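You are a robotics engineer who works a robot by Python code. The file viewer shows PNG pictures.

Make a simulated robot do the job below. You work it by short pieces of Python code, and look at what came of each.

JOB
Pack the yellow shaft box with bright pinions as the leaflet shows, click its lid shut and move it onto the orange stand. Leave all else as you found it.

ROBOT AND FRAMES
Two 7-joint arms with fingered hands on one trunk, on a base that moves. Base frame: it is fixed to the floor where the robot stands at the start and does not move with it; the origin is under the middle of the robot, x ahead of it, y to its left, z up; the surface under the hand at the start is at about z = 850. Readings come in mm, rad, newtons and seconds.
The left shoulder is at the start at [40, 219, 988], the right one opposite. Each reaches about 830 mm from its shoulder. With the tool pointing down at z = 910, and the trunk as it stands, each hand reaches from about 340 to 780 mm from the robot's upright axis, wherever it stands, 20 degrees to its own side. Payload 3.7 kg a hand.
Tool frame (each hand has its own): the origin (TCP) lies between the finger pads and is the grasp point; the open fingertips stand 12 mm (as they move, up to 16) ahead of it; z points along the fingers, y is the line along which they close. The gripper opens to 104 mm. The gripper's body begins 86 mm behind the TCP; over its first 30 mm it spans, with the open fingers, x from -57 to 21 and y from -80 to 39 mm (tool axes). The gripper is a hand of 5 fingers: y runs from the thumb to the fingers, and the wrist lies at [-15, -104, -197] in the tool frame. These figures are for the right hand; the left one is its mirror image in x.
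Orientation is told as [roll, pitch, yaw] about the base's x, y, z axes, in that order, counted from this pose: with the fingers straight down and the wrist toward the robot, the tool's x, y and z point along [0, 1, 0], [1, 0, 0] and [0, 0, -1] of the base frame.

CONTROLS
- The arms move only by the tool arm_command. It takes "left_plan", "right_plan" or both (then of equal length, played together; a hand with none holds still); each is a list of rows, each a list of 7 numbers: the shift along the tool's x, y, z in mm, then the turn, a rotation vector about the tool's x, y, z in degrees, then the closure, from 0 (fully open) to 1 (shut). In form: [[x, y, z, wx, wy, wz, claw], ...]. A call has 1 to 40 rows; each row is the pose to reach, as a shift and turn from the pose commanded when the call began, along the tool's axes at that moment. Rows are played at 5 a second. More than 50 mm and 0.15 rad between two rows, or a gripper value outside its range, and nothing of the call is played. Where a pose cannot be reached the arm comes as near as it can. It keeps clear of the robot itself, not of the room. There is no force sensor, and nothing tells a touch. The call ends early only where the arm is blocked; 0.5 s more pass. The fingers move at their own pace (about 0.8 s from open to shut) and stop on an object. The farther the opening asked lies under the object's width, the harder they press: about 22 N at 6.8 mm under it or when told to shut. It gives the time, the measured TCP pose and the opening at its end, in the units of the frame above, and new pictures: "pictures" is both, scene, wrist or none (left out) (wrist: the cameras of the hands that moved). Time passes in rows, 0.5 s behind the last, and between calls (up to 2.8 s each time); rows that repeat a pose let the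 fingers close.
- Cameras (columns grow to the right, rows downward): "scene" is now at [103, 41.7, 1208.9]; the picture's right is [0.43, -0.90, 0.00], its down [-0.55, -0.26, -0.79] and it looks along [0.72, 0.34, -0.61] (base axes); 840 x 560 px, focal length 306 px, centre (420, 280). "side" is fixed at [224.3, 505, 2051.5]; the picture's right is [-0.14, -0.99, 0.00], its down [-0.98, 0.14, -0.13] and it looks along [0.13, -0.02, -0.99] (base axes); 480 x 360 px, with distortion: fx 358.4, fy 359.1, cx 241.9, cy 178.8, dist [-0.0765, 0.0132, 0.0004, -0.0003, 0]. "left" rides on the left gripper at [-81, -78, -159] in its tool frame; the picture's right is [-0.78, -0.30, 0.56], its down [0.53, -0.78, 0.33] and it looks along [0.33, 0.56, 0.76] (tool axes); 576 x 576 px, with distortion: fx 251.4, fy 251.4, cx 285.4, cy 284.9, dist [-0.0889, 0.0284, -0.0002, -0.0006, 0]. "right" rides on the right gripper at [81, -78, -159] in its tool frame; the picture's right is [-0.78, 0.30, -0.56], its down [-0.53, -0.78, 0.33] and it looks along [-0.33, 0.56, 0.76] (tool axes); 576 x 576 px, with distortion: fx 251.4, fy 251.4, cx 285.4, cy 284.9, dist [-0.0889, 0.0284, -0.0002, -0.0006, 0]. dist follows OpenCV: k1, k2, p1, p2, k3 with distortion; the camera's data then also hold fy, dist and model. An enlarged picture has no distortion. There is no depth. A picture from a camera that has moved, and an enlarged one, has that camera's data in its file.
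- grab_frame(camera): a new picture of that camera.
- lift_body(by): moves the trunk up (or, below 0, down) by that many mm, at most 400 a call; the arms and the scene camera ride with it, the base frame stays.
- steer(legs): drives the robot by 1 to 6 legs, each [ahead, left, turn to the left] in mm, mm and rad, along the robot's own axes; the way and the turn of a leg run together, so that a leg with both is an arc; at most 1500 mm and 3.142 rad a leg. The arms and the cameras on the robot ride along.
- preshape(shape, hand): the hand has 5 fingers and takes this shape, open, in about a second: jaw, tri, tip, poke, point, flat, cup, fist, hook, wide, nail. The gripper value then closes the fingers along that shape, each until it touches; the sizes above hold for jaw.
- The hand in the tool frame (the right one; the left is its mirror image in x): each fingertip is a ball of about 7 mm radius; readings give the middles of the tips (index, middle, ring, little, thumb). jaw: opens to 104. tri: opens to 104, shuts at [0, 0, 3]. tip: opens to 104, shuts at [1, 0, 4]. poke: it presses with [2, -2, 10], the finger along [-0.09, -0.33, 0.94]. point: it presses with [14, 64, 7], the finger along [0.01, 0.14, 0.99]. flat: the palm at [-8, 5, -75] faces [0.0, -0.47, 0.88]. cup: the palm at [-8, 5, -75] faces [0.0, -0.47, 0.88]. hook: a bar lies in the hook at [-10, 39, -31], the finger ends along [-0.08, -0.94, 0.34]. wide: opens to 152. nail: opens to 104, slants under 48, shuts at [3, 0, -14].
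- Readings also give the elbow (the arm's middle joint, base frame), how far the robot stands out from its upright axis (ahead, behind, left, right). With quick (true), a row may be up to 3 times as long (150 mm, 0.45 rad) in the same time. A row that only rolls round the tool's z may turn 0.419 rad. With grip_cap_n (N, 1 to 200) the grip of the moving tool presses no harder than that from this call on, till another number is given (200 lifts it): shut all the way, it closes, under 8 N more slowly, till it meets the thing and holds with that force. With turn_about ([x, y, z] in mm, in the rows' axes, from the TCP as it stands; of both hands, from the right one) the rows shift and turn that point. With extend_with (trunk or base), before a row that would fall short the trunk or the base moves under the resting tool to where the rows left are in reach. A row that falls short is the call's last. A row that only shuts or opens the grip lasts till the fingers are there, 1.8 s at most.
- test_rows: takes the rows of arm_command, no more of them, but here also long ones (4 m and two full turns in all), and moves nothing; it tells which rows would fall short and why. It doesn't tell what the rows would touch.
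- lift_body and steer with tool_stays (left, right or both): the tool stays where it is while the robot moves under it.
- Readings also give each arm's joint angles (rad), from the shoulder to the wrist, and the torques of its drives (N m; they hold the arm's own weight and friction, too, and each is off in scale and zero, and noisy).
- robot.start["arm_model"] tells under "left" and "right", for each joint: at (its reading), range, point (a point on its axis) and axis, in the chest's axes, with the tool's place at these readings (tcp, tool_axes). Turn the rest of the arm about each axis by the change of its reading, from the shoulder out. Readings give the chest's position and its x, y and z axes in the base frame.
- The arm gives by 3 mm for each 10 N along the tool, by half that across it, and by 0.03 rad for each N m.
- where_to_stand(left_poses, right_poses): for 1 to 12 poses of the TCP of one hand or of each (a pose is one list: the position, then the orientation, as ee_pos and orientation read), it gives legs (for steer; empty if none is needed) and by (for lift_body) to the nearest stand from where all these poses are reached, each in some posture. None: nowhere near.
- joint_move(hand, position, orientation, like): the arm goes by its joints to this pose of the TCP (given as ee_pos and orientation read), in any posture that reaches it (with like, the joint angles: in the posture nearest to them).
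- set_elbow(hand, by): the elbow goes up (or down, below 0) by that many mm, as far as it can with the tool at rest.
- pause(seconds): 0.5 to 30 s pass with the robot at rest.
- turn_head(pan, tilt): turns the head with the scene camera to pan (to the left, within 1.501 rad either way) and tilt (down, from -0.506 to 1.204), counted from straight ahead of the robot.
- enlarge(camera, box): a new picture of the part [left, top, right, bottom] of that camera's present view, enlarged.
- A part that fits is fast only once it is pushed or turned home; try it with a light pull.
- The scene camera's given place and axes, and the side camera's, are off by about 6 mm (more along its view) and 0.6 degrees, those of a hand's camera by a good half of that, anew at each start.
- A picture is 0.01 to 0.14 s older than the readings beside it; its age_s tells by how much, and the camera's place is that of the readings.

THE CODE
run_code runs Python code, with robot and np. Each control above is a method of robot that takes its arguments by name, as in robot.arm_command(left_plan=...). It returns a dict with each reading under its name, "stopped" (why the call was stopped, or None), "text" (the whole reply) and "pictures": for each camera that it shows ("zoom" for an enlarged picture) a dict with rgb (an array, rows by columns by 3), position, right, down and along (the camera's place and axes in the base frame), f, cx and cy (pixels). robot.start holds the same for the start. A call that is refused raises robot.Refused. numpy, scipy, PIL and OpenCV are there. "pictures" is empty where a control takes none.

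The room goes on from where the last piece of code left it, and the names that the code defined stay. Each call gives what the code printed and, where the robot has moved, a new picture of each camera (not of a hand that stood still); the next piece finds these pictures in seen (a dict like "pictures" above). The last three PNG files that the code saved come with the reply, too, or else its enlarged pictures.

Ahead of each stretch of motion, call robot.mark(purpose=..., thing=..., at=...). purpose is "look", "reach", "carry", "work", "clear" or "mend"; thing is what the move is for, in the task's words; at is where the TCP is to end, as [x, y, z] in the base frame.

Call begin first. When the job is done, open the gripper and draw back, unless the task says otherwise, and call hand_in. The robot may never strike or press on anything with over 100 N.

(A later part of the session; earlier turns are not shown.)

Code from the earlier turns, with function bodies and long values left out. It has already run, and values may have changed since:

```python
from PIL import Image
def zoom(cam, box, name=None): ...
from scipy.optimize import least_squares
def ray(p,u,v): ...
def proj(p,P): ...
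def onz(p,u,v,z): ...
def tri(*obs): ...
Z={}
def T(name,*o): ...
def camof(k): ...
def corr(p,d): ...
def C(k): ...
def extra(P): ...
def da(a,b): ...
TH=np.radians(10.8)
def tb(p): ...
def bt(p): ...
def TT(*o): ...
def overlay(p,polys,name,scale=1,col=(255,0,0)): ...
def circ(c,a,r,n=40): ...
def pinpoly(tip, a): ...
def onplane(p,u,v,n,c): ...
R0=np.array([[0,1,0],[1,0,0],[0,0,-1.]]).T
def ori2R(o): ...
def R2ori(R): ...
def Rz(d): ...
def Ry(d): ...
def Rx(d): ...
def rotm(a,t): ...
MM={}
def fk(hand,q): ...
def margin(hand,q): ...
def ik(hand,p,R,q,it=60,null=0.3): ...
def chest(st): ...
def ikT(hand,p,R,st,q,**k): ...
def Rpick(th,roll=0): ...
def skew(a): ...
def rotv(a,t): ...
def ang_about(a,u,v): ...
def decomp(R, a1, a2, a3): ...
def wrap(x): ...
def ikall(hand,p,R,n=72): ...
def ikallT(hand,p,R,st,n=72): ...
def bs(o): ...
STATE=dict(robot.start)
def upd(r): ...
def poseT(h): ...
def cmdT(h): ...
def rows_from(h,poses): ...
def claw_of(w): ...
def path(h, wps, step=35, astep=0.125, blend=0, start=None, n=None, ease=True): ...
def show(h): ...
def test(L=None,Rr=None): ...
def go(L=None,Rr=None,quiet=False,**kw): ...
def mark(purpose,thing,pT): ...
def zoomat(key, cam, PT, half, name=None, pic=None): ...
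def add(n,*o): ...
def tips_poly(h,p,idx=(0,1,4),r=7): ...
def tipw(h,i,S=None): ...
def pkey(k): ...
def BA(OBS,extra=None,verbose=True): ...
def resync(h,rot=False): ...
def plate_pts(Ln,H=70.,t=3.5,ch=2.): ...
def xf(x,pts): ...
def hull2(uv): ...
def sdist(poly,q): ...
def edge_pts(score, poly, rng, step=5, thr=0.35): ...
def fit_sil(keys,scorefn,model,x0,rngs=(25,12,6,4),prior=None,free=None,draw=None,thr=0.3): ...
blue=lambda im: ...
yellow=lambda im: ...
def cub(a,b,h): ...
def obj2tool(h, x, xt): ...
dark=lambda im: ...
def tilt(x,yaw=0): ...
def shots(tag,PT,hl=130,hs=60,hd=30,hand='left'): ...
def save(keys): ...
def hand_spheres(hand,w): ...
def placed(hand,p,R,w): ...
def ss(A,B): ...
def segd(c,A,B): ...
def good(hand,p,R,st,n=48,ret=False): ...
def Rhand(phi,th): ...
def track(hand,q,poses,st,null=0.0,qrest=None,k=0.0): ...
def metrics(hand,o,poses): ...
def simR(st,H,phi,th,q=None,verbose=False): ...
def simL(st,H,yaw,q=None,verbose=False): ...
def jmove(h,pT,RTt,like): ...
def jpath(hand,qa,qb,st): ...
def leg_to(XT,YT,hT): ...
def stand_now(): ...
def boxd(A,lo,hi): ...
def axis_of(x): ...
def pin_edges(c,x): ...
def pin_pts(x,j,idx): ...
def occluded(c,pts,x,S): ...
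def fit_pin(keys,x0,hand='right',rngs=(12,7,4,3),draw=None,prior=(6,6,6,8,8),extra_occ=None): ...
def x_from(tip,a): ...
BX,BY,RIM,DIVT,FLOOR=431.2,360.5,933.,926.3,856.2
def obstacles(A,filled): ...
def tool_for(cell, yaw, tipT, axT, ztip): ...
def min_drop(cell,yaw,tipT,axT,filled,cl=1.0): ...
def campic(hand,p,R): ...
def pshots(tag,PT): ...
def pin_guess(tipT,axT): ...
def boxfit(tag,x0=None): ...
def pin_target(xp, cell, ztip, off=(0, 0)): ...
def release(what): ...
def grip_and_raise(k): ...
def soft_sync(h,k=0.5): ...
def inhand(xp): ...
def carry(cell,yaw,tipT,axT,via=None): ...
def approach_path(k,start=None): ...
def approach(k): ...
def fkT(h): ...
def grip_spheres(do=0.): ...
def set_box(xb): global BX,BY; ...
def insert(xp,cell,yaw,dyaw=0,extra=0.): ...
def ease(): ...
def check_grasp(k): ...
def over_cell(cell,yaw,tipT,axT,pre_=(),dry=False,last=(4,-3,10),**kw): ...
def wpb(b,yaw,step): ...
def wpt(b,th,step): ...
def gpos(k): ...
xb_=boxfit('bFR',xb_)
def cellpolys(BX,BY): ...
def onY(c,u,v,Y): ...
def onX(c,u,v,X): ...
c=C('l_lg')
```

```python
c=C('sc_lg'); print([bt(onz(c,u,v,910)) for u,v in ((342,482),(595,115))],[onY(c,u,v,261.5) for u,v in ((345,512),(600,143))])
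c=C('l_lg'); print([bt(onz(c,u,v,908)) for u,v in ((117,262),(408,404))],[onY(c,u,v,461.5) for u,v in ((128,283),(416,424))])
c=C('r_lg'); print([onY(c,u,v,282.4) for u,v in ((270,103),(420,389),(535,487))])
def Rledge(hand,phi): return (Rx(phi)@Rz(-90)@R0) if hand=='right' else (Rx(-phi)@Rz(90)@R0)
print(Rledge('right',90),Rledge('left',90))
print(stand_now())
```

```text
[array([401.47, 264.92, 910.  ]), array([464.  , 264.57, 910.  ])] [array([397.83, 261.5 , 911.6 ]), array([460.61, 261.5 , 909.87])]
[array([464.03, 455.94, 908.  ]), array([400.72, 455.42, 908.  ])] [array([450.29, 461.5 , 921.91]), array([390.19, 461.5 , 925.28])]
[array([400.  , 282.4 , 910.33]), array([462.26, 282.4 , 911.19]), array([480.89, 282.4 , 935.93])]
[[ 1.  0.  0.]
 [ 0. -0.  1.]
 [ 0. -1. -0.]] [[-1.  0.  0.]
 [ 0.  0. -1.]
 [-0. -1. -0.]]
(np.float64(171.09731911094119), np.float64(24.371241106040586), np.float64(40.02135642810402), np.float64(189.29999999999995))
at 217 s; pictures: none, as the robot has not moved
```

```python
import time,itertools
def ledge_pose(hand,c,phi,dep=14.):
    s=-1 if hand=='right' else 1
    return np.array([c[0],c[1]+s*(77.75+dep),c[2]+53.3]),Rledge(hand,phi)
B0=np.array([431.5,360.1,852.7]); B1=np.array([565,-96,939.3])
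t=time.time()
def evalstand(st,phi=75,n=24):
    v=[good('left',[463,740.6,897],R0,st,n),good('left',[431,360,975],R0,st,n)]
    for B in (B0,B0+[0,0,110],B1):
        for h in ('left','right'): v.append(good(h,*ledge_pose(h,B,phi),st,n))
    return np.array(v)
for st in [(60,150,0,189),(60,150,0,100),(60,250,0,150),(20,360,0,150),(20,360,0,50),(20,360,0,189),(80,360,0,189),(80,360,0,100),(0,200,0,100),(100,-96,0,189),(100,0,0,189),(100,100,0,189)]:
    print(st,evalstand(st).round(2))
print(time.time()-t)
```

```text
(60, 150, 0, 189) [ 0.68 -1.    0.68  0.17  0.56  0.27  0.46  0.53]
(60, 150, 0, 100) [0.67 0.05 0.58 0.23 0.46 0.33 0.45 0.38]
(60, 250, 0, 150) [ 0.62  0.07  0.49  0.23  0.46  0.29 -0.01  0.27]
(20, 360, 0, 150) [ 0.46  0.4   0.53  0.53  0.5   0.5  -1.   -1.  ]
(20, 360, 0, 50) [ 0.47  0.5   0.5   0.49  0.5   0.5  -1.   -1.  ]
(20, 360, 0, 189) [ 0.49  0.4   0.57  0.57  0.49  0.49 -1.   -1.  ]
(80, 360, 0, 189) [ 0.3   0.22  0.35  0.34  0.26  0.26 -1.   -1.  ]
(80, 360, 0, 100) [ 0.26  0.27  0.27  0.26  0.3   0.3  -1.   -1.  ]
(0, 200, 0, 100) [0.68 0.27 0.68 0.39 0.57 0.36 0.03 0.12]
(100, -96, 0, 189) [-1.    0.32  0.33 -0.44  0.25 -0.39  0.68  0.68]
(100, 0, 0, 189) [0.27 0.06 0.56 0.06 0.44 0.08 0.55 0.68]
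(100, 100, 0, 189) [ 0.63 -1.    0.6   0.29  0.59  0.13  0.46  0.59]
0.22199678421020508
at 217 s; pictures: none, as the robot has not moved
```

```python
ST1=stand_now()
for st in [(0,260,0,189),(-20,260,0,189),(-40,260,0,189),(0,300,0,189),(-20,300,0,189),(-40,220,0,189),(-20,340,0,189)]:
    print(st,evalstand(st,n=48).round(2)[:6])
A=(-20,280,0,189)
for h,p_,R_ in [('left',[463,740.6,897],R0),('left',[431,360,975],R0),('left',*ledge_pose('left',B0,75)),('right',*ledge_pose('right',B0,75))]:
    m,q,E=good(h,p_,R_,A,48,True); print(h,round(m,2),q.round(2),E.round())
    Q,E=ikallT(h,p_,R_,A,24)
    for q,e in zip(Q,E):
        if margin(h,q).min()>0.25: print('    ',q.round(2),e.round())
print(STATE['left_joint angles'],STATE['right_joint angles'])
```

```text
(0, 260, 0, 189) [0.68 0.28 0.68 0.5  0.67 0.49]
(-20, 260, 0, 189) [0.68 0.35 0.68 0.55 0.68 0.52]
(-40, 260, 0, 189) [0.68 0.43 0.68 0.62 0.68 0.56]
(0, 300, 0, 189) [0.68 0.34 0.68 0.6  0.62 0.55]
(-20, 300, 0, 189) [0.68 0.41 0.68 0.66 0.68 0.6 ]
(-40, 220, 0, 189) [0.68 0.39 0.68 0.58 0.68 0.57]
(-20, 340, 0, 189) [0.67 0.49 0.68 0.68 0.67 0.65]
left 0.68 [ 0.22  0.95  0.08  1.69  0.93 -1.28  0.06] [  80.  756. 1002.]
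     [-0.73  1.97  0.16  1.69 -1.68  0.34 -2.6 ] [ 118.  788. 1259.]
     [-0.7   2.16 -0.04  1.69 -1.55  0.14 -2.56] [ 148.  761. 1298.]
     [-0.73  1.97  0.16  1.69  1.46 -0.34  0.54] [ 118.  788. 1259.]
     [-0.7   2.16 -0.04  1.69  1.59 -0.14  0.58] [ 148.  761. 1298.]
     [ 1.54 -0.14  1.8   1.69  2.29  1.38  1.44] [ 336.  471. 1162.]
     [1.88 0.01 2.19 1.69 2.04 1.05 1.2 ] [ 325.  518. 1262.]
     [ 1.72 -0.08  2.01  1.69  2.16  1.22  1.31] [ 335.  489. 1215.]
     [ 1.54 -0.14  1.8   1.69 -0.85 -1.38 -1.7 ] [ 336.  471. 1162.]
     [ 0.98 -0.1   1.18  1.69 -0.35 -1.73 -1.21] [ 287.  485. 1006.]
     [ 0.53  0.25  0.65  1.69  0.27 -1.75 -0.59] [189. 588. 924.]
     [ 0.43  0.41  0.5   1.69  0.46 -1.68 -0.4 ] [154. 632. 923.]
     [ 0.34  0.58  0.37  1.69  0.64 -1.57 -0.23] [124. 677. 937.]
     [ 0.27  0.76  0.23  1.69  0.8  -1.44 -0.08] [ 98. 719. 964.]
     [ 0.22  0.95  0.08  1.69  0.93 -1.28  0.06] [  80.  756. 1002.]
     [ 0.23  1.13 -0.11  1.69  1.05 -1.11  0.18] [  70.  784. 1050.]
     [ 0.38  1.32 -0.43  1.69  1.16 -0.93  0.28] [  69.  802. 1103.]
     [ 1.18  1.44 -1.4   1.69  1.27 -0.74  0.38] [  77.  809. 1158.]
     [ 1.88  0.01  2.19  1.69 -1.1  -1.05 -1.95] [ 325.  518. 1262.]
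     [ 1.72 -0.08  2.01  1.69 -0.98 -1.22 -1.83] [ 335.  489. 1215.]
left 0.38 [ 1.53  0.62 -1.54  2.13  0.9  -1.55  1.51] [ 289.  666. 1167.]
     [ 1.4   0.61 -1.4   2.13 -2.3   1.64 -1.71] [ 287.  663. 1134.]
     [ 1.67  0.62 -1.69  2.13 -2.19  1.45 -1.56] [ 289.  665. 1201.]
     [ 1.92  0.56 -1.98  2.13 -2.11  1.26 -1.43] [ 284.  650. 1266.]
     [ 2.14  0.45 -2.22  2.13 -2.05  1.05 -1.3 ] [ 273.  620. 1325.]
     [ 1.4   0.61 -1.4   2.13  0.84 -1.64  1.43] [ 287.  663. 1134.]
     [ 1.67  0.62 -1.69  2.13  0.95 -1.45  1.58] [ 289.  665. 1201.]
     [ 1.92  0.56 -1.98  2.13  1.04 -1.25  1.71] [ 284.  650. 1266.]
     [ 2.14  0.45 -2.22  2.13  1.1  -1.05  1.84] [ 273.  620. 1325.]
left 0.68 [ 0.75  0.98 -0.84  1.71  1.73 -1.29  2.06] [ 157.  753. 1049.]
     [ 0.46  0.66 -0.26  1.71 -1.74  1.7  -1.09] [150. 687. 958.]
     [ 0.56  0.83 -0.5   1.71 -1.57  1.5  -1.07] [ 151.  726. 1000.]
     [ 0.75  0.98 -0.84  1.71 -1.41  1.29 -1.09] [ 157.  753. 1049.]
     [ 1.07  1.08 -1.29  1.71 -1.22  1.09 -1.14] [ 169.  767. 1102.]
     [ 1.47  1.08 -1.83  1.71 -1.    0.91 -1.25] [ 185.  767. 1156.]
     [ 1.8   0.99 -2.29  1.71 -0.71  0.76 -1.43] [ 205.  753. 1207.]
     [ 0.46  0.66 -0.26  1.71  1.4  -1.7   2.06] [150. 687. 958.]
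     [ 0.56  0.83 -0.5   1.71  1.57 -1.5   2.07] [ 151.  726. 1000.]
     [ 0.75  0.98 -0.84  1.71  1.73 -1.29  2.06] [ 157.  753. 1049.]
     [ 1.07  1.08 -1.29  1.71  1.92 -1.09  2.  ] [ 169.  767. 1102.]
     [ 1.47  1.08 -1.83  1.71  2.14 -0.91  1.89] [ 185.  767. 1156.]
     [ 1.8   0.99 -2.29  1.71  2.43 -0.76  1.71] [ 205.  753. 1207.]
right 0.6 [ 1.5   0.71 -1.86  1.77  1.89 -0.7   2.4 ] [ 272. -133. 1152.]
     [ 1.72  0.62 -2.18  1.77 -0.95  0.51 -0.91] [ 286. -113. 1205.]
     [ 1.5   0.71 -1.86  1.77 -1.25  0.7  -0.74] [ 272. -133. 1152.]
     [ 1.24  0.73 -1.52  1.77 -1.45  0.9  -0.68] [ 256. -138. 1096.]
     [ 0.99  0.69 -1.18  1.77 -1.61  1.11 -0.67] [ 239. -128. 1041.]
     [ 0.78  0.59 -0.88  1.77 -1.76  1.32 -0.69] [ 221. -103.  991.]
     [ 0.63  0.44 -0.63  1.77 -1.91  1.52 -0.75] [204. -66. 950.]
     [ 0.52  0.27 -0.42  1.77 -2.07  1.72 -0.83] [190. -19. 919.]
     [ 1.72  0.62 -2.18  1.77  2.19 -0.51  2.23] [ 286. -113. 1205.]
     [ 1.5   0.71 -1.86  1.77  1.89 -0.7   2.4 ] [ 272. -133. 1152.]
     [ 1.24  0.73 -1.52  1.77  1.69 -0.9   2.47] [ 256. -138. 1096.]
     [ 0.99  0.69 -1.18  1.77  1.53 -1.11  2.48] [ 239. -128. 1041.]
     [ 0.78  0.59 -0.88  1.77  1.38 -1.32  2.45] [ 221. -103.  991.]
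     [ 0.63  0.44 -0.63  1.77  1.23 -1.52  2.4 ] [204. -66. 950.]
     [ 0.52  0.27 -0.42  1.77  1.07 -1.72  2.31] [190. -19. 919.]
[1.225, 0.956, -0.876, 1.522, 1.733, -1.442, -0.641] [1.775, 0.419, -1.824, 1.963, 1.651, -0.649, 0.044]
at 217 s; pictures: none, as the robot has not moved
```

```python
Z['sc_f']=robot.grab_frame(camera='scene')['pictures']['scene']; Z['sd_f']=robot.grab_frame(camera='side')['pictures']['side']
for nm,(a,b) in dict(br=((306,298),(197,168)),tr=((323,165),(168,102)),tl=((191,129),(22,150))).items(): print(nm,TT(('sc_f',*a),('sd_f',*b)))
A=(-30,290,0,189)
leg=leg_to(*A[:3]); print(leg)
def arc_stand(leg,t):
    x,y,h=STATE['robot x, y, heading']; th=leg[2]*t
    V=np.array([[np.sin(th),-(1-np.cos(th))],[1-np.cos(th),np.sin(th)]])/leg[2] if abs(leg[2])>1e-6 else np.eye(2)*t
    d=Rz(np.degrees(h))[:2,:2]@V@np.array(leg[:2]); c=bt([x+d[0],y+d[1],0]); return c[0],c[1],np.degrees(h+th-TH)
s0=arc_stand(leg,1e-6)
for t in np.linspace(1e-6,1,6):
    s=arc_stand(leg,t); out=[]
    for h in ('left','right'):
        p,R=cmdT(h); q=np.r_[s[:2],0]+Rz(s[2]-s0[2])@(p-np.r_[s0[:2],0]); out.append(q.round())
    print(np.round(s),out)
```

```text
br (array([549.12, 531.68, 861.04]), array([1.75, 1.75]))
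tr (array([ 698.52,  534.42, 1114.53]), array([2.17, 2.17]))
tl (array([ 702.87,  957.92, 1113.39]), array([4.1, 4.1]))
[-99.87944434293782, 327.70447885116687, -0.6985044407846124]
[172.  22.  40.] [array([ 390.,  560., 1030.]), array([407., 312., 975.])]
[117.  63.  32.] [array([ 408.,  566., 1030.]), array([390., 318., 975.])]
[ 69. 111.  24.] [array([ 427.,  569., 1030.]), array([375., 326., 975.])]
[ 28. 166.  16.] [array([ 446.,  569., 1030.]), array([360., 336., 975.])]
[ -6. 226.   8.] [array([ 465.,  567., 1030.]), array([348., 348., 975.])]
[-30. 290.   0.] [array([ 483.,  562., 1030.]), array([337., 361., 975.])]
at 217 s; pictures: none, as the robot has not moved
```

```python
def toST(pA,RA,sA,sB):
    dR=Rz(sB[2]-sA[2]); return np.r_[sB[:2],0]+dR@(np.array(pA,float)-np.r_[sA[:2],0]),dR@RA
PHI=75
pH,RH=toST([432,200,990],Rledge('right',PHI),A,s0); print(pH)
p,R=cmdT('right'); q0=np.array(STATE['right_joint angles'])
Q,E=ikallT('right',pH,RH,ST1,72); i=np.argmin(np.linalg.norm((Q-q0)[:,:6],axis=1)+10*(Q[:,5]>0)+10*(Q[:,6]<0)); q1=Q[i]; print(q1)
c_,Rc_=chest(ST1)
def fkW(h,q,st):
    c_,Rc_=chest(st); pp,RR,pts,_=fk(h,q); return c_+Rc_@pp,Rc_@RR
wps=[(p+[6,-4,28],R,claw_of(31),20)]
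for t in (0.2,0.4,0.6,0.8):
    _,Rt=fkW('right',q0+(q1-q0)*t,ST1); wps.append((p+(pH-p)*t+[0,0,38*(1-t)+20*np.sin(np.pi*t)],Rt,claw_of(30),40))
wps.append((pH,RH,claw_of(28),40))
Rr=path('right',wps,astep=0.138,blend=0.8)
o=track('right',q0,Rr,ST1,0.12); print(len(Rr),metrics('right',o,Rr),o[-1][0])
print([round(boxd(placed('right',a[0],a[1],31),[379,262,850],[484,458,956])) for a in Rr])
pl,Rl=cmdT('left'); print([round(ss(placed('right',a[0],a[1],31),placed('left',pl,Rl,40))) for a in Rr])
test(Rr=Rr)
```

```text
[583.5  249.97 990.  ]
[ 1.67  0.93 -1.81  1.81  2.11 -0.93  2.23]
25 [  0.56  34.06 289.4    0.     0.67   0.11] [ 1.71  0.92 -1.87  1.81  2.14 -0.9   2.21]
[13, 29, 38, 42, 45, 47, 48, 48, 47, 46, 45, 44, 44, 45, 48, 51, 54, 58, 62, 67, 71, 77, 82, 88, 90]
[167, 171, 170, 169, 169, 172, 178, 185, 191, 198, 207, 217, 226, 236, 244, 252, 260, 269, 277, 283, 287, 292, 297, 303, 306]
every row is in reach
right fingertips at the last pose, as now bent (base frame): [[534.0, 361.0, 968.0], [521.0, 348.0, 968.0], [552.0, 302.0, 1012.0], [550.0, 289.0, 1015.0], [519.0, 362.0, 1013.0]]
at 217 s; pictures: scene, side
```

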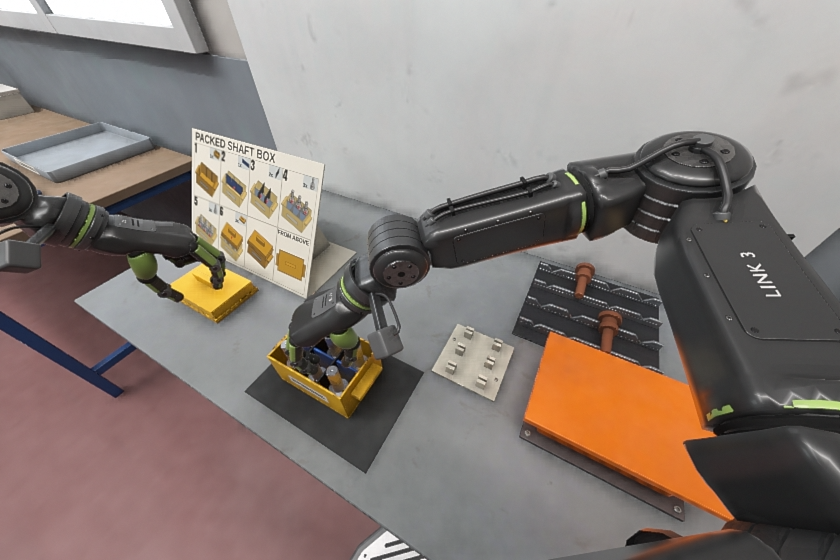

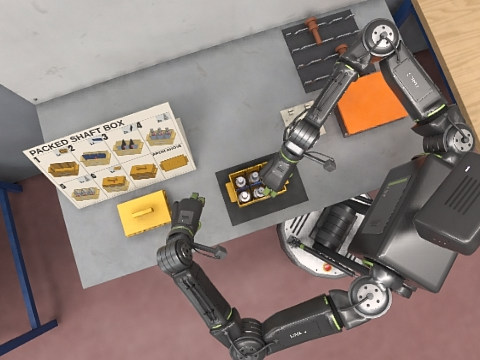

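```python
mark('clear','sixth bright pinion',pH)
r=go(Rr=Rr); print(r['right_fingertips'])
zoomat('l_full','left',(BX,BY,925),80,'a.png'); zoomat('sc_full','scene',(BX,BY,920),55,'b.png')
assert not r['stopped']
mark('reach','lid',[483,562,1030])
leg=leg_to(*A[:3]); r=upd(robot.steer(legs=[leg])); print(r['stopped']); resync('left',True); resync('right',True)
print(stand_now()); show('left'); show('right')
```

```text
right at [582.82 249.2  991.6 ] err [-0.68 -0.76  1.6 ] rot err [ 0.03  0.23 -0.09] w 28.4 q [1.895, 0.883, -2.119, 1.817, 2.302, -0.801, 2.105] elbow [ 653.52 -165.18 1237.3 ]
[[9.5, 20.3, 3.8], [-9.4, 21.5, 3.6], [-24.6, -6.9, -55.5], [-36.1, -8.1, -61.6], [-0.1, -22.2, 2.3]]
None
(np.float64(-29.333897842119736), np.float64(292.37539642963816), np.float64(0.14349388699872292), np.float64(190.4000000000001))
left at [ 481.47  559.49 1029.9 ] err [0. 0. 0.] rot err [0. 0. 0.] w 39.0 q [1.222, 0.958, -0.876, 1.522, 1.733, -1.44, -0.642] elbow [ 194.79  760.16 1120.6 ]
right at [429.16 199.92 991.3 ] err [0. 0. 0.] rot err [0. 0. 0.] w 28.4 q [1.895, 0.881, -2.119, 1.817, 2.302, -0.801, 2.105] elbow [ 214.77 -164.56 1236.2 ]
at 225 s; pictures: scene, right, left, side, a.png, b.png
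```

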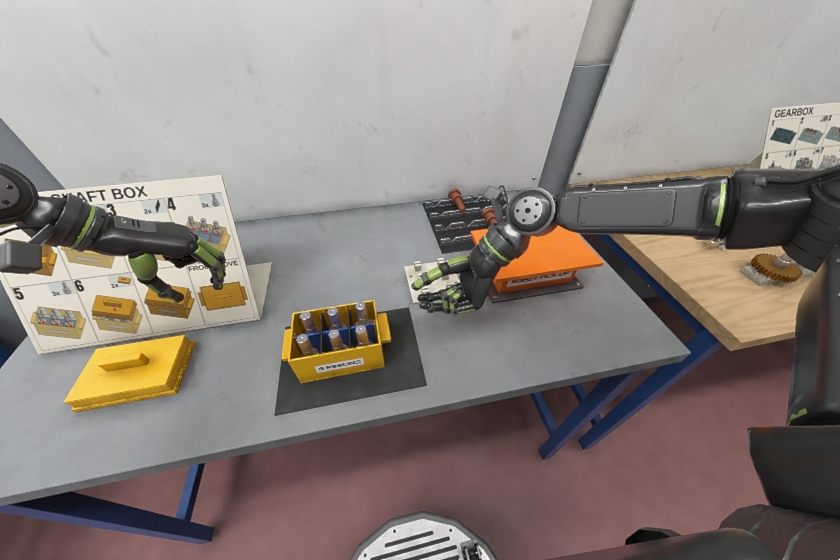

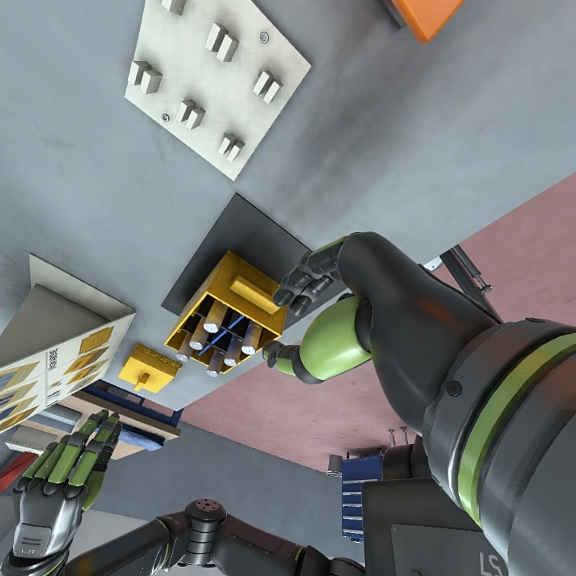

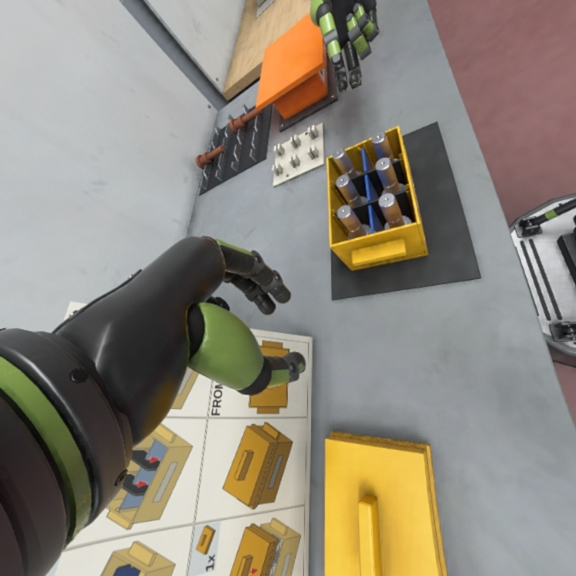

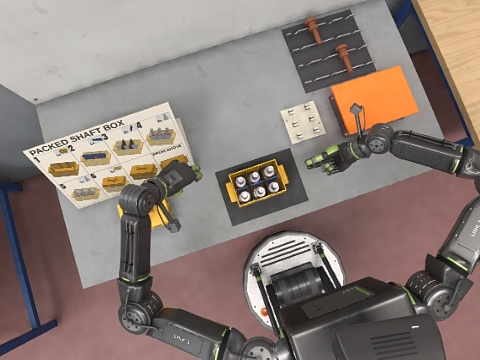

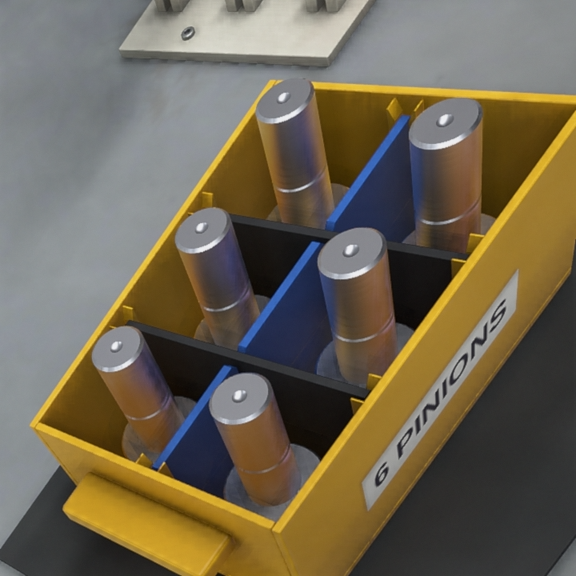

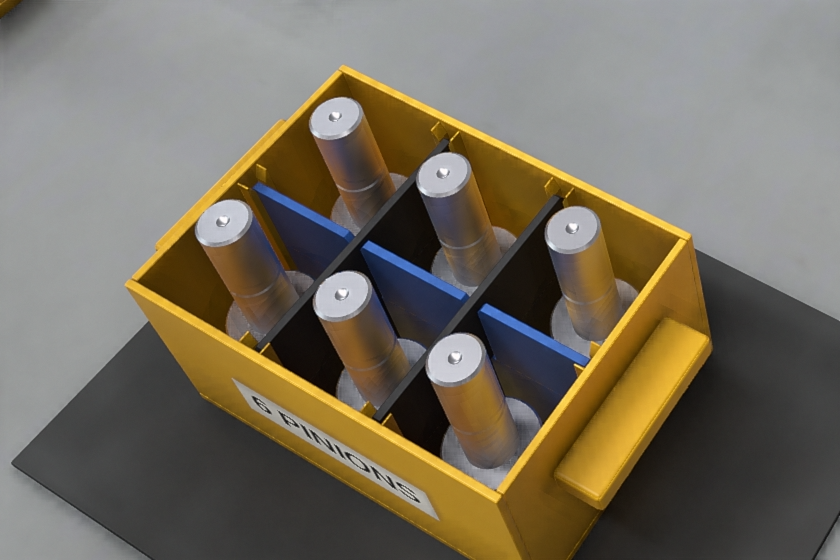

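```python
ST2=stand_now()
zoomat('sc_L1','scene',(463,740,880),50,'a.png'); zoomat('l_L1','left',(463,725,880),85,'b.png'); zoomat('r_L1','right',(463,740,880),48,'c.png'); zoomat('sd_L1','side',(463,740,880),30)
zoomat('r_B1','right',(BX,BY,905),80); zoomat('l_B1','left',(BX,BY,905),85); zoomat('sc_B1','scene',(BX,BY,900),52); zoomat('sd_B1','side',(BX,BY,900),30)
zoomat('sc_S1','scene',(565,-96,920),55)
```

```text
at 225 s; pictures: a.png, b.png, c.png
```

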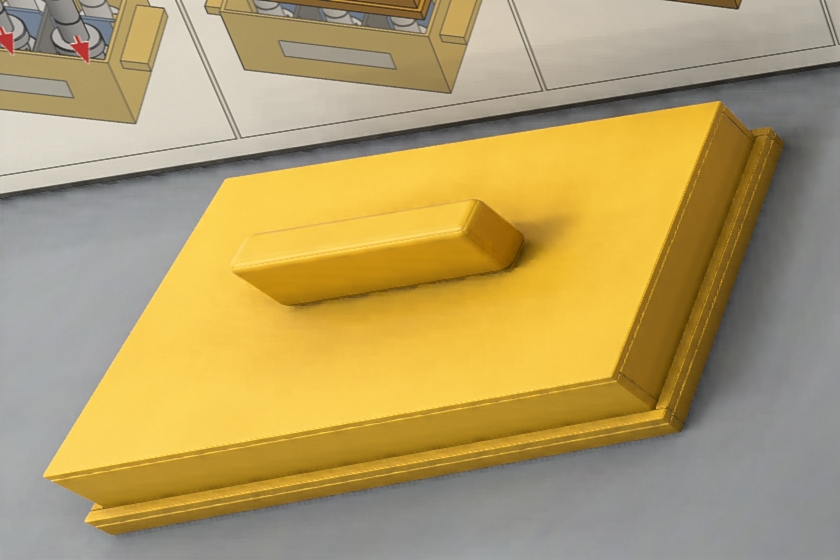

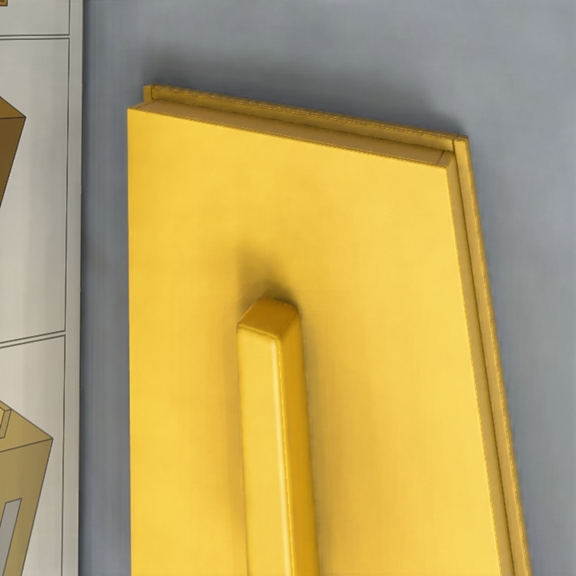

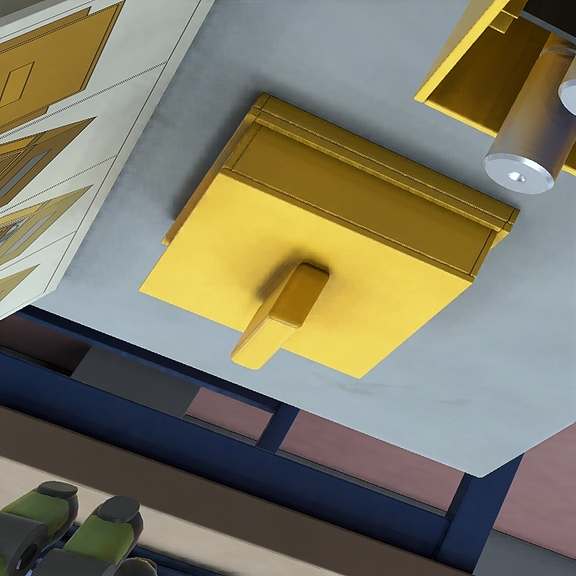

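```python
SG=dict(FL=(1,1),FR=(1,-1),NR=(-1,-1),NL=(-1,1))
def lidpt(name,d):
    kind,cn=name.split('_'); sx,sy=SG[cn]; a,b,H,as_,bs,hs,ah,bh,hh=d
    return {'t':[sx*a/2,sy*b/2,H],'st':[sx*as_/2,sy*bs/2,hs],'sb':[sx*as_/2,sy*bs/2,0],'h':[sx*ah/2,sy*bh/2,H+hh]}[kind]
obs={'sc_L1':dict(t_FL=(225,179),t_FR=(722,101),t_NR=(617,375),t_NL=(44,476),st_NL=(84,521),st_NR=(668,409),st_FR=(774,127),sb_NL=(113,535),sb_NR=(681,431),sb_FR=(783,140),h_NL=(231,268),h_NR=(464,229),h_FR=(476,198),h_FL=(244,235)),
 'l_L1':dict(t_FR=(127,109),t_NR=(445,167),st_FR=(144,86),st_NR=(467,138),h_FR=(237,324),h_NR=(279,335)),
 'r_L1':dict(t_FR=(219,172),t_NR=(473,282),t_NL=(360,379),t_FL=(139,291),sb_FR=(264,92),sb_NR=(520,210),st_FR=(250,113),st_NR=(510,232),st_FL=(162,242)),
 'sd_lid2':dict(t_FL=(79,131),t_NL=(132,314),t_FR=(348,42),st_NL=(142,321)),
 'l_lid2':dict(t_FL=(129,319),t_NL=(241,569),t_NR=(495,222),sb_NR=(553,220),st_NL=(286,568))}
keys=list(obs); cams={k_:C(k_) for k_ in keys}
def rs(y):
    x=np.r_[y[:2],850,0,0,y[2]]; d=y[3:12]; out=[]
    for i,k_ in enumerate(keys):
        off=y[12+3*i:15+3*i]; c=cams[k_]
        P=xf(x,np.array([lidpt(n,d) for n in obs[k_]],float))+off
        sc=np.linalg.norm(P-c['position'],axis=1)[:,None]/c['f']
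        out+=[((proj(c,P)-np.array(list(obs[k_].values())))*sc/0.4).ravel(),off/1.0]
    return np.concatenate(out)
s=least_squares(rs,np.r_[463,740.6,0,105,157,32,112,164,8,12.5,65,24,np.zeros(3*len(keys))],loss='soft_l1')
y=s.x; print(y[:12].round(2)); print(y[12:].reshape(-1,3).round(1)); print(np.abs(rs(y)).max(),np.median(np.abs(rs(y))))
xlid=np.r_[y[:2],850,0,0,y[2]]; LD=y[3:12]
xb2=fit_sil(['r_B1','l_B1','sc_B1','sd_B1'],yellow,lambda x:xf(x,cub(*x[6:9])),xb_,rngs=(8,4,3),free=[0,1,5],draw=['a.png','b.png','c.png','d.png'])
```

```text
[462.41 740.07  -0.19 104.71 156.07  33.09 112.16 163.41   9.77  11.47  65.95  25.58]
[[ 1.2  0.1  0.2]
 [-0.2  0.4  0.4]
 [-0.4 -0.3 -1.6]
 [-0.1  0.2  0.3]
 [-0.1 -0.4 -0.4]]
8.13311342001935 0.5220881618496407
fit [431.95 361.27 932.91   0.     0.     0.06 104.13 155.52  80.05] n [54, 206, 243, 63] med [0.49, 0.37, 0.36, 1.25]
at 225 s; pictures: b.png, c.png, d.png
```

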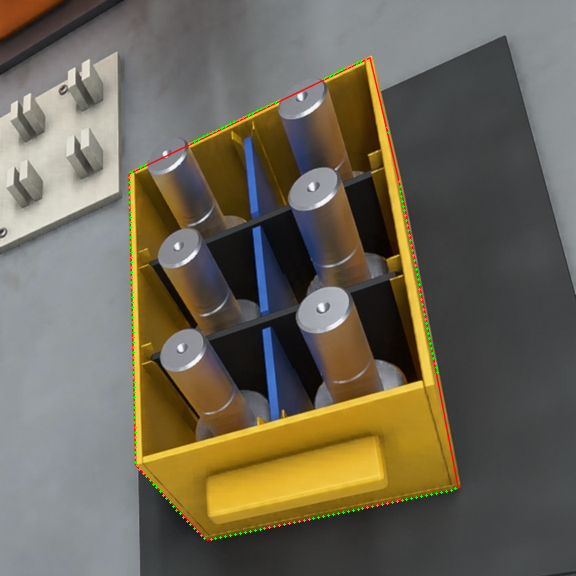

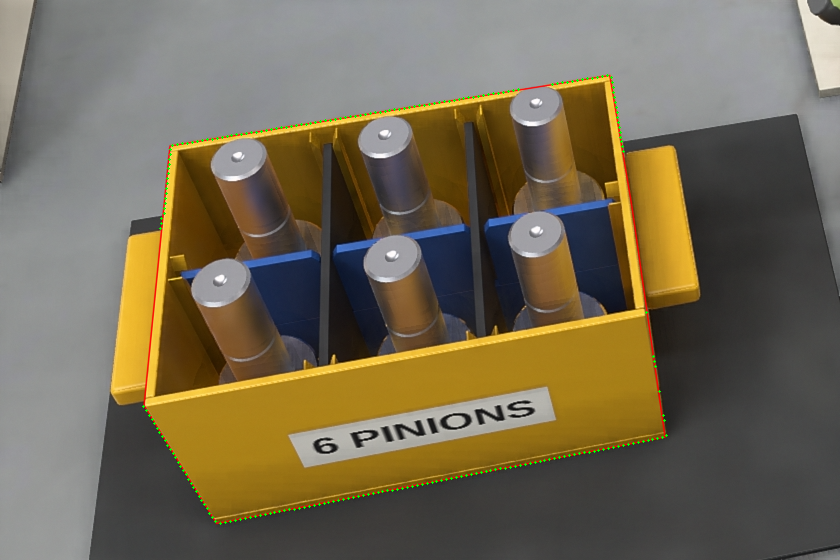

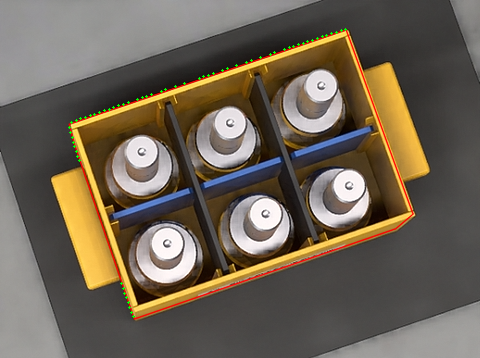

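```python
RL=Rz(xlid[5])@R0
gL=np.array([xlid[0]-0.6,xlid[1],896.8])
L=path('left',[(gL+[3,-25,80],Rz(-6)@R0,claw_of(36),36),(gL+[0,0,35],RL,claw_of(34),22),(gL+[0,0,8],RL,claw_of(32),14),(gL,RL,claw_of(32),6)],blend=0.9)
o=track('left',STATE['left_joint angles'],L,ST2,0.12); print(len(L),metrics('left',o,L),o[-1][0],o[-1][2][3])
L2=path('left',[(gL+[0,0,25],RL,1,12),(gL+[-8,-60,110],RL,1,35),(np.array([432,400,1012.]),R0,1,38),(np.array([431.5,361,1005.]),R0,1,20),(np.array([431.5,361,972.]),R0,1,10)],blend=0.9,start=L[-1])
o2=track('left',o[-1][0],L2,ST2,0.12); print(len(L2),metrics('left',o2,L2),o2[-1][0],o2[-1][2][3])
pr,Rr_=cmdT('right'); print(min(ss(placed('left',a[0],a[1],12),placed('right',pr,Rr_,28)) for a in L2))
test(L=L)
```

```text
15 [  0.6   19.63 213.97   0.     0.82   0.13] [ 0.86  1.38 -1.03  1.69  1.2  -0.82  0.39] [  73.97  817.98 1136.93]
19 [  0.27  34.13 206.23   0.     0.83   0.11] [ 1.38  0.57 -1.39  2.08  0.82 -1.63  1.42] [ 283.41  663.55 1130.2 ]
123.67417099682737
every row is in reach
left fingertips at the last pose, as now bent (base frame): [[345.0, 811.0, 892.0], [341.0, 827.0, 892.0], [305.0, 838.0, 951.0], [301.0, 848.0, 958.0], [289.0, 809.0, 893.0]]
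at 225 s; pictures: scene, side
```

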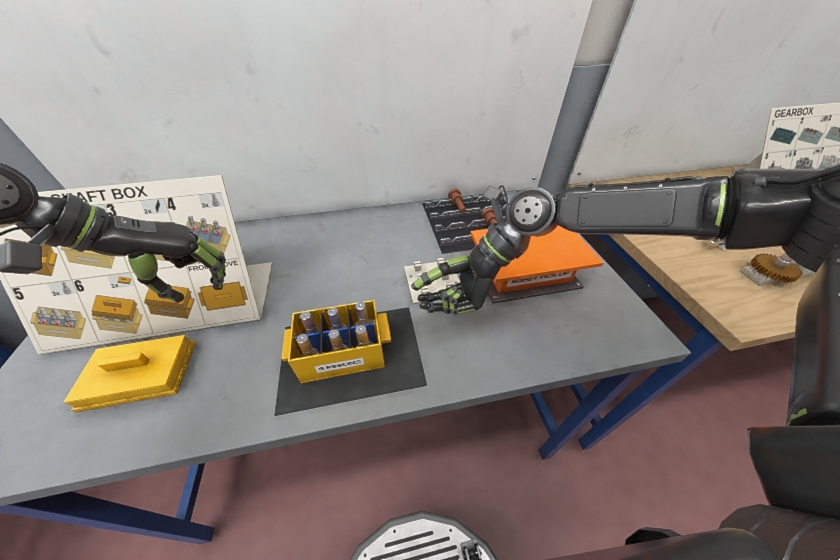

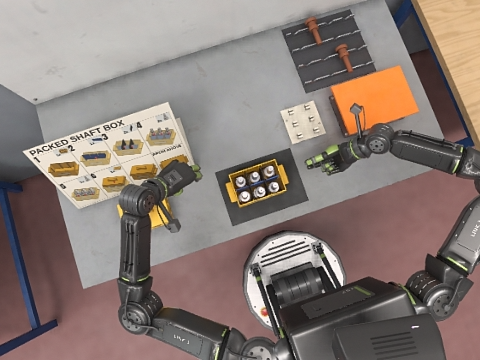

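```python
mark('reach','lid',gL)
r=go(L=L); print(r['left_fingertips'],fkT('left')[0])
zoomat('l_L2','left',gL+[0,0,-8],110); zoomat('sc_L2','scene',gL+[0,0,-10],50); zoomat('r_L2','right',gL,48)
def lid_wire(x,d=None):
    d=LD if d is None else d; P=[]
    for kind in ('t','st','sb','h'): P.append(xf(x,np.array([lidpt(kind+'_'+c_,d) for c_ in ('FL','FR','NR','NL','FL')],float)))
    return P
for key,nm in zip(('l_L2','sc_L2','r_L2'),'abc'):
    c=C(key); overlay(c,lid_wire(xlid)+tips_poly('left',c),nm+'.png',1)
```

```text
left at [462.93 740.88 896.5 ] err [ 1.11  0.81 -0.3 ] rot err [ 0.17 -0.06 -0.07] w 32.3 q [0.803, 1.374, -0.948, 1.698, 1.183, -0.838, 0.386] elbow [  73.44  818.84 1130.9 ]
[[-9.6, 24.7, 3.9], [9.5, 22.7, 4.1], [25.1, -7.3, -55.0], [35.2, -9.5, -61.5], [0.9, -23.5, 3.5]] [462.72 739.88 898.66]
at 228 s; pictures: scene, left, side, a.png, b.png, c.png
```

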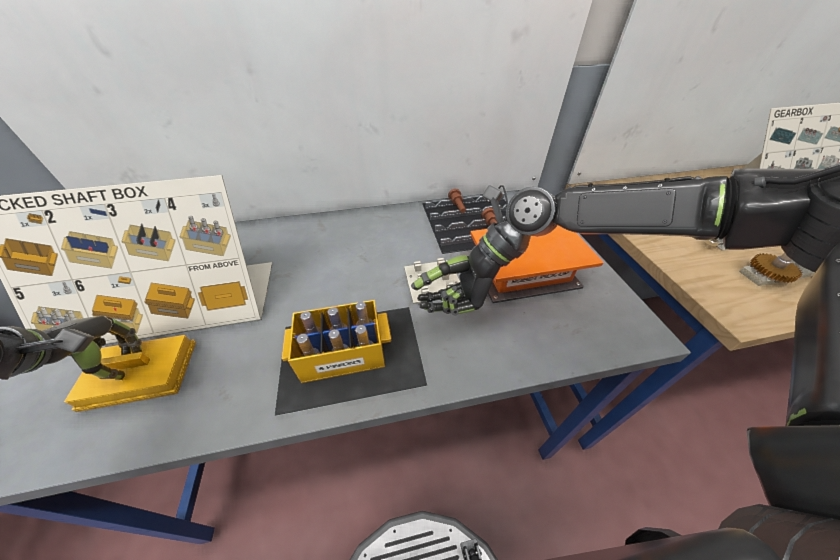

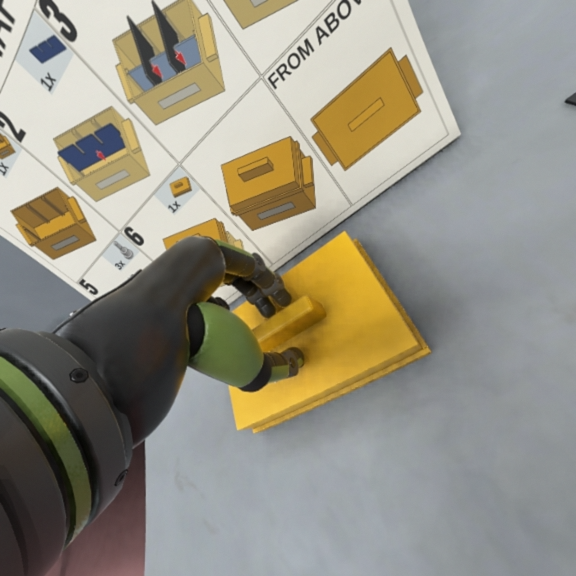

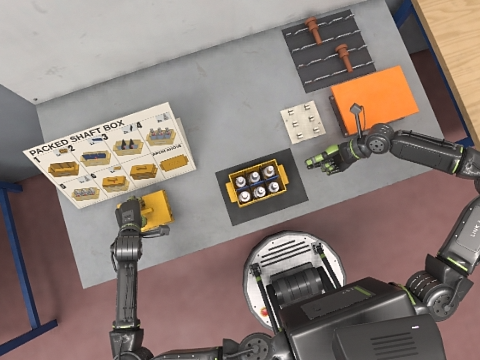

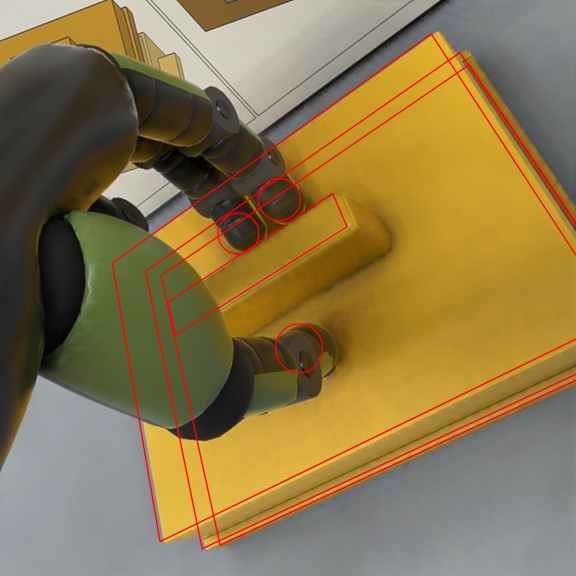

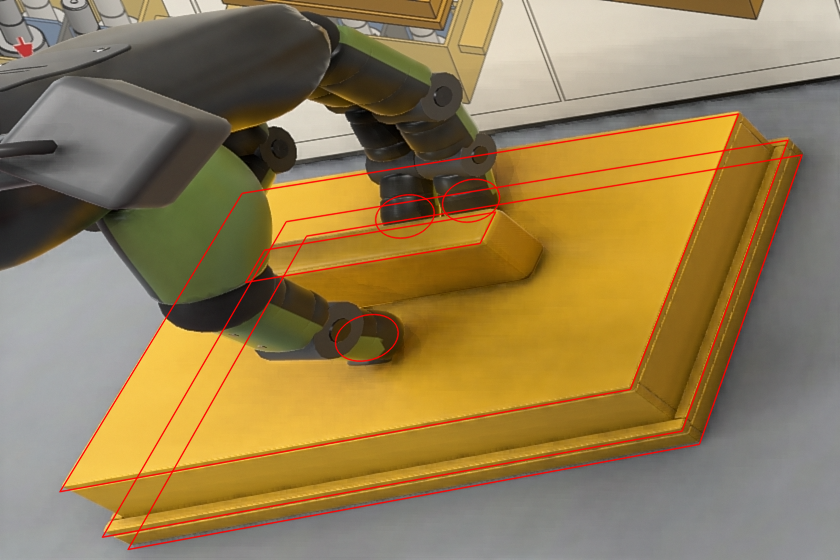

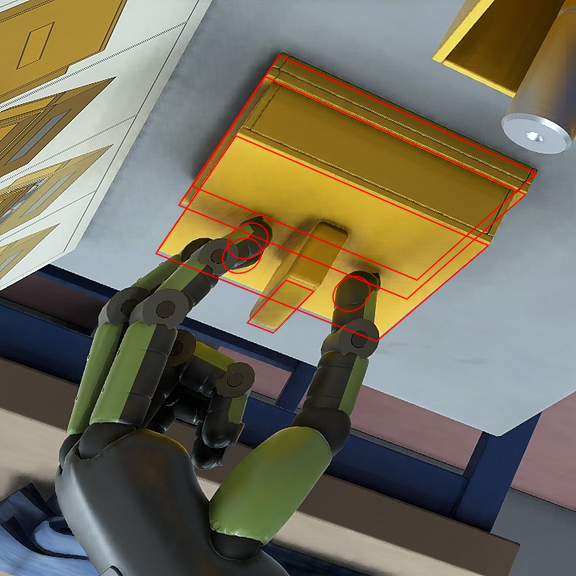

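```python
r=go(L=[(gL,RL,claw_of(18)),(gL,RL,1.0)],grip_cap_n=18); print(r['left_fingertips'],r['left_grip_width'])
zoomat('l_L3','left',gL+[-5,-15,-15],135,'a.png')
assert 7<r['left_grip_width']<15
BC=np.array([431.6,360.8]); pA=np.r_[BC-[0.6,0],933+6+46.8]
mark('carry','lid',pA)
L=path('left',[(gL+[0,0,22],RL,1,11),(gL+[-8,-70,112],RL,1,34),(np.r_[BC+[0,45],1016],R0,1,38),(np.r_[BC+[-0.6,1],1011],R0,1,20),(pA,R0,1,10)],blend=0.8)
for a,_,_ in L:
    d=abs(a[1]-BC[1]); assert d<10 or d>165 or a[2]-46.8>961,a
r=go(L=L); print(r['left_fingertips'],r['left_grip_width'],fkT('left')[0])
def lshots(tag):
    zoomat('l_'+tag,'left',(425,345,950),135); zoomat('sc_'+tag,'scene',(431,361,925),52,'b.png'); zoomat('r_'+tag,'right',(431,345,925),85,'c.png'); zoomat('sd_'+tag,'side',(431,361,940),30)
    Image.fromarray(Z['l_'+tag]['rgb']).save('a.png')
lshots('L4')
```

```text
left at [463.14 740.94 895.9 ] err [ 1.33  0.87 -0.9 ] rot err [ 0.06 -0.06 -0.07] w 8.5 q [0.805, 1.372, -0.948, 1.696, 1.187, -0.841, 0.382] elbow [  71.74  819.57 1132.7 ]
[[-8.9, 12.4, 4.1], [8.2, 11.1, 4.4], [25.1, -7.3, -55.0], [35.2, -9.5, -61.5], [-0.2, -15.9, 4.0]] 8.5
left at [432.47 361.87 985.6 ] err [ 1.47  1.07 -0.2 ] rot err [ 0.17  0.06 -0.26] w 5.5 q [1.213, 0.51, -1.148, 2.079, 0.738, -1.792, 1.272] elbow [ 275.29  649.01 1088.5 ]
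[[-9.0, 10.5, 3.6], [7.3, 9.9, 4.0], [25.6, -4.9, -64.6], [36.8, -5.9, -69.5], [0.2, -14.9, 3.0]] 5.5 [432.35 359.78 988.18]
at 234 s; pictures: scene, left, side, b.png, c.png, a.png
```

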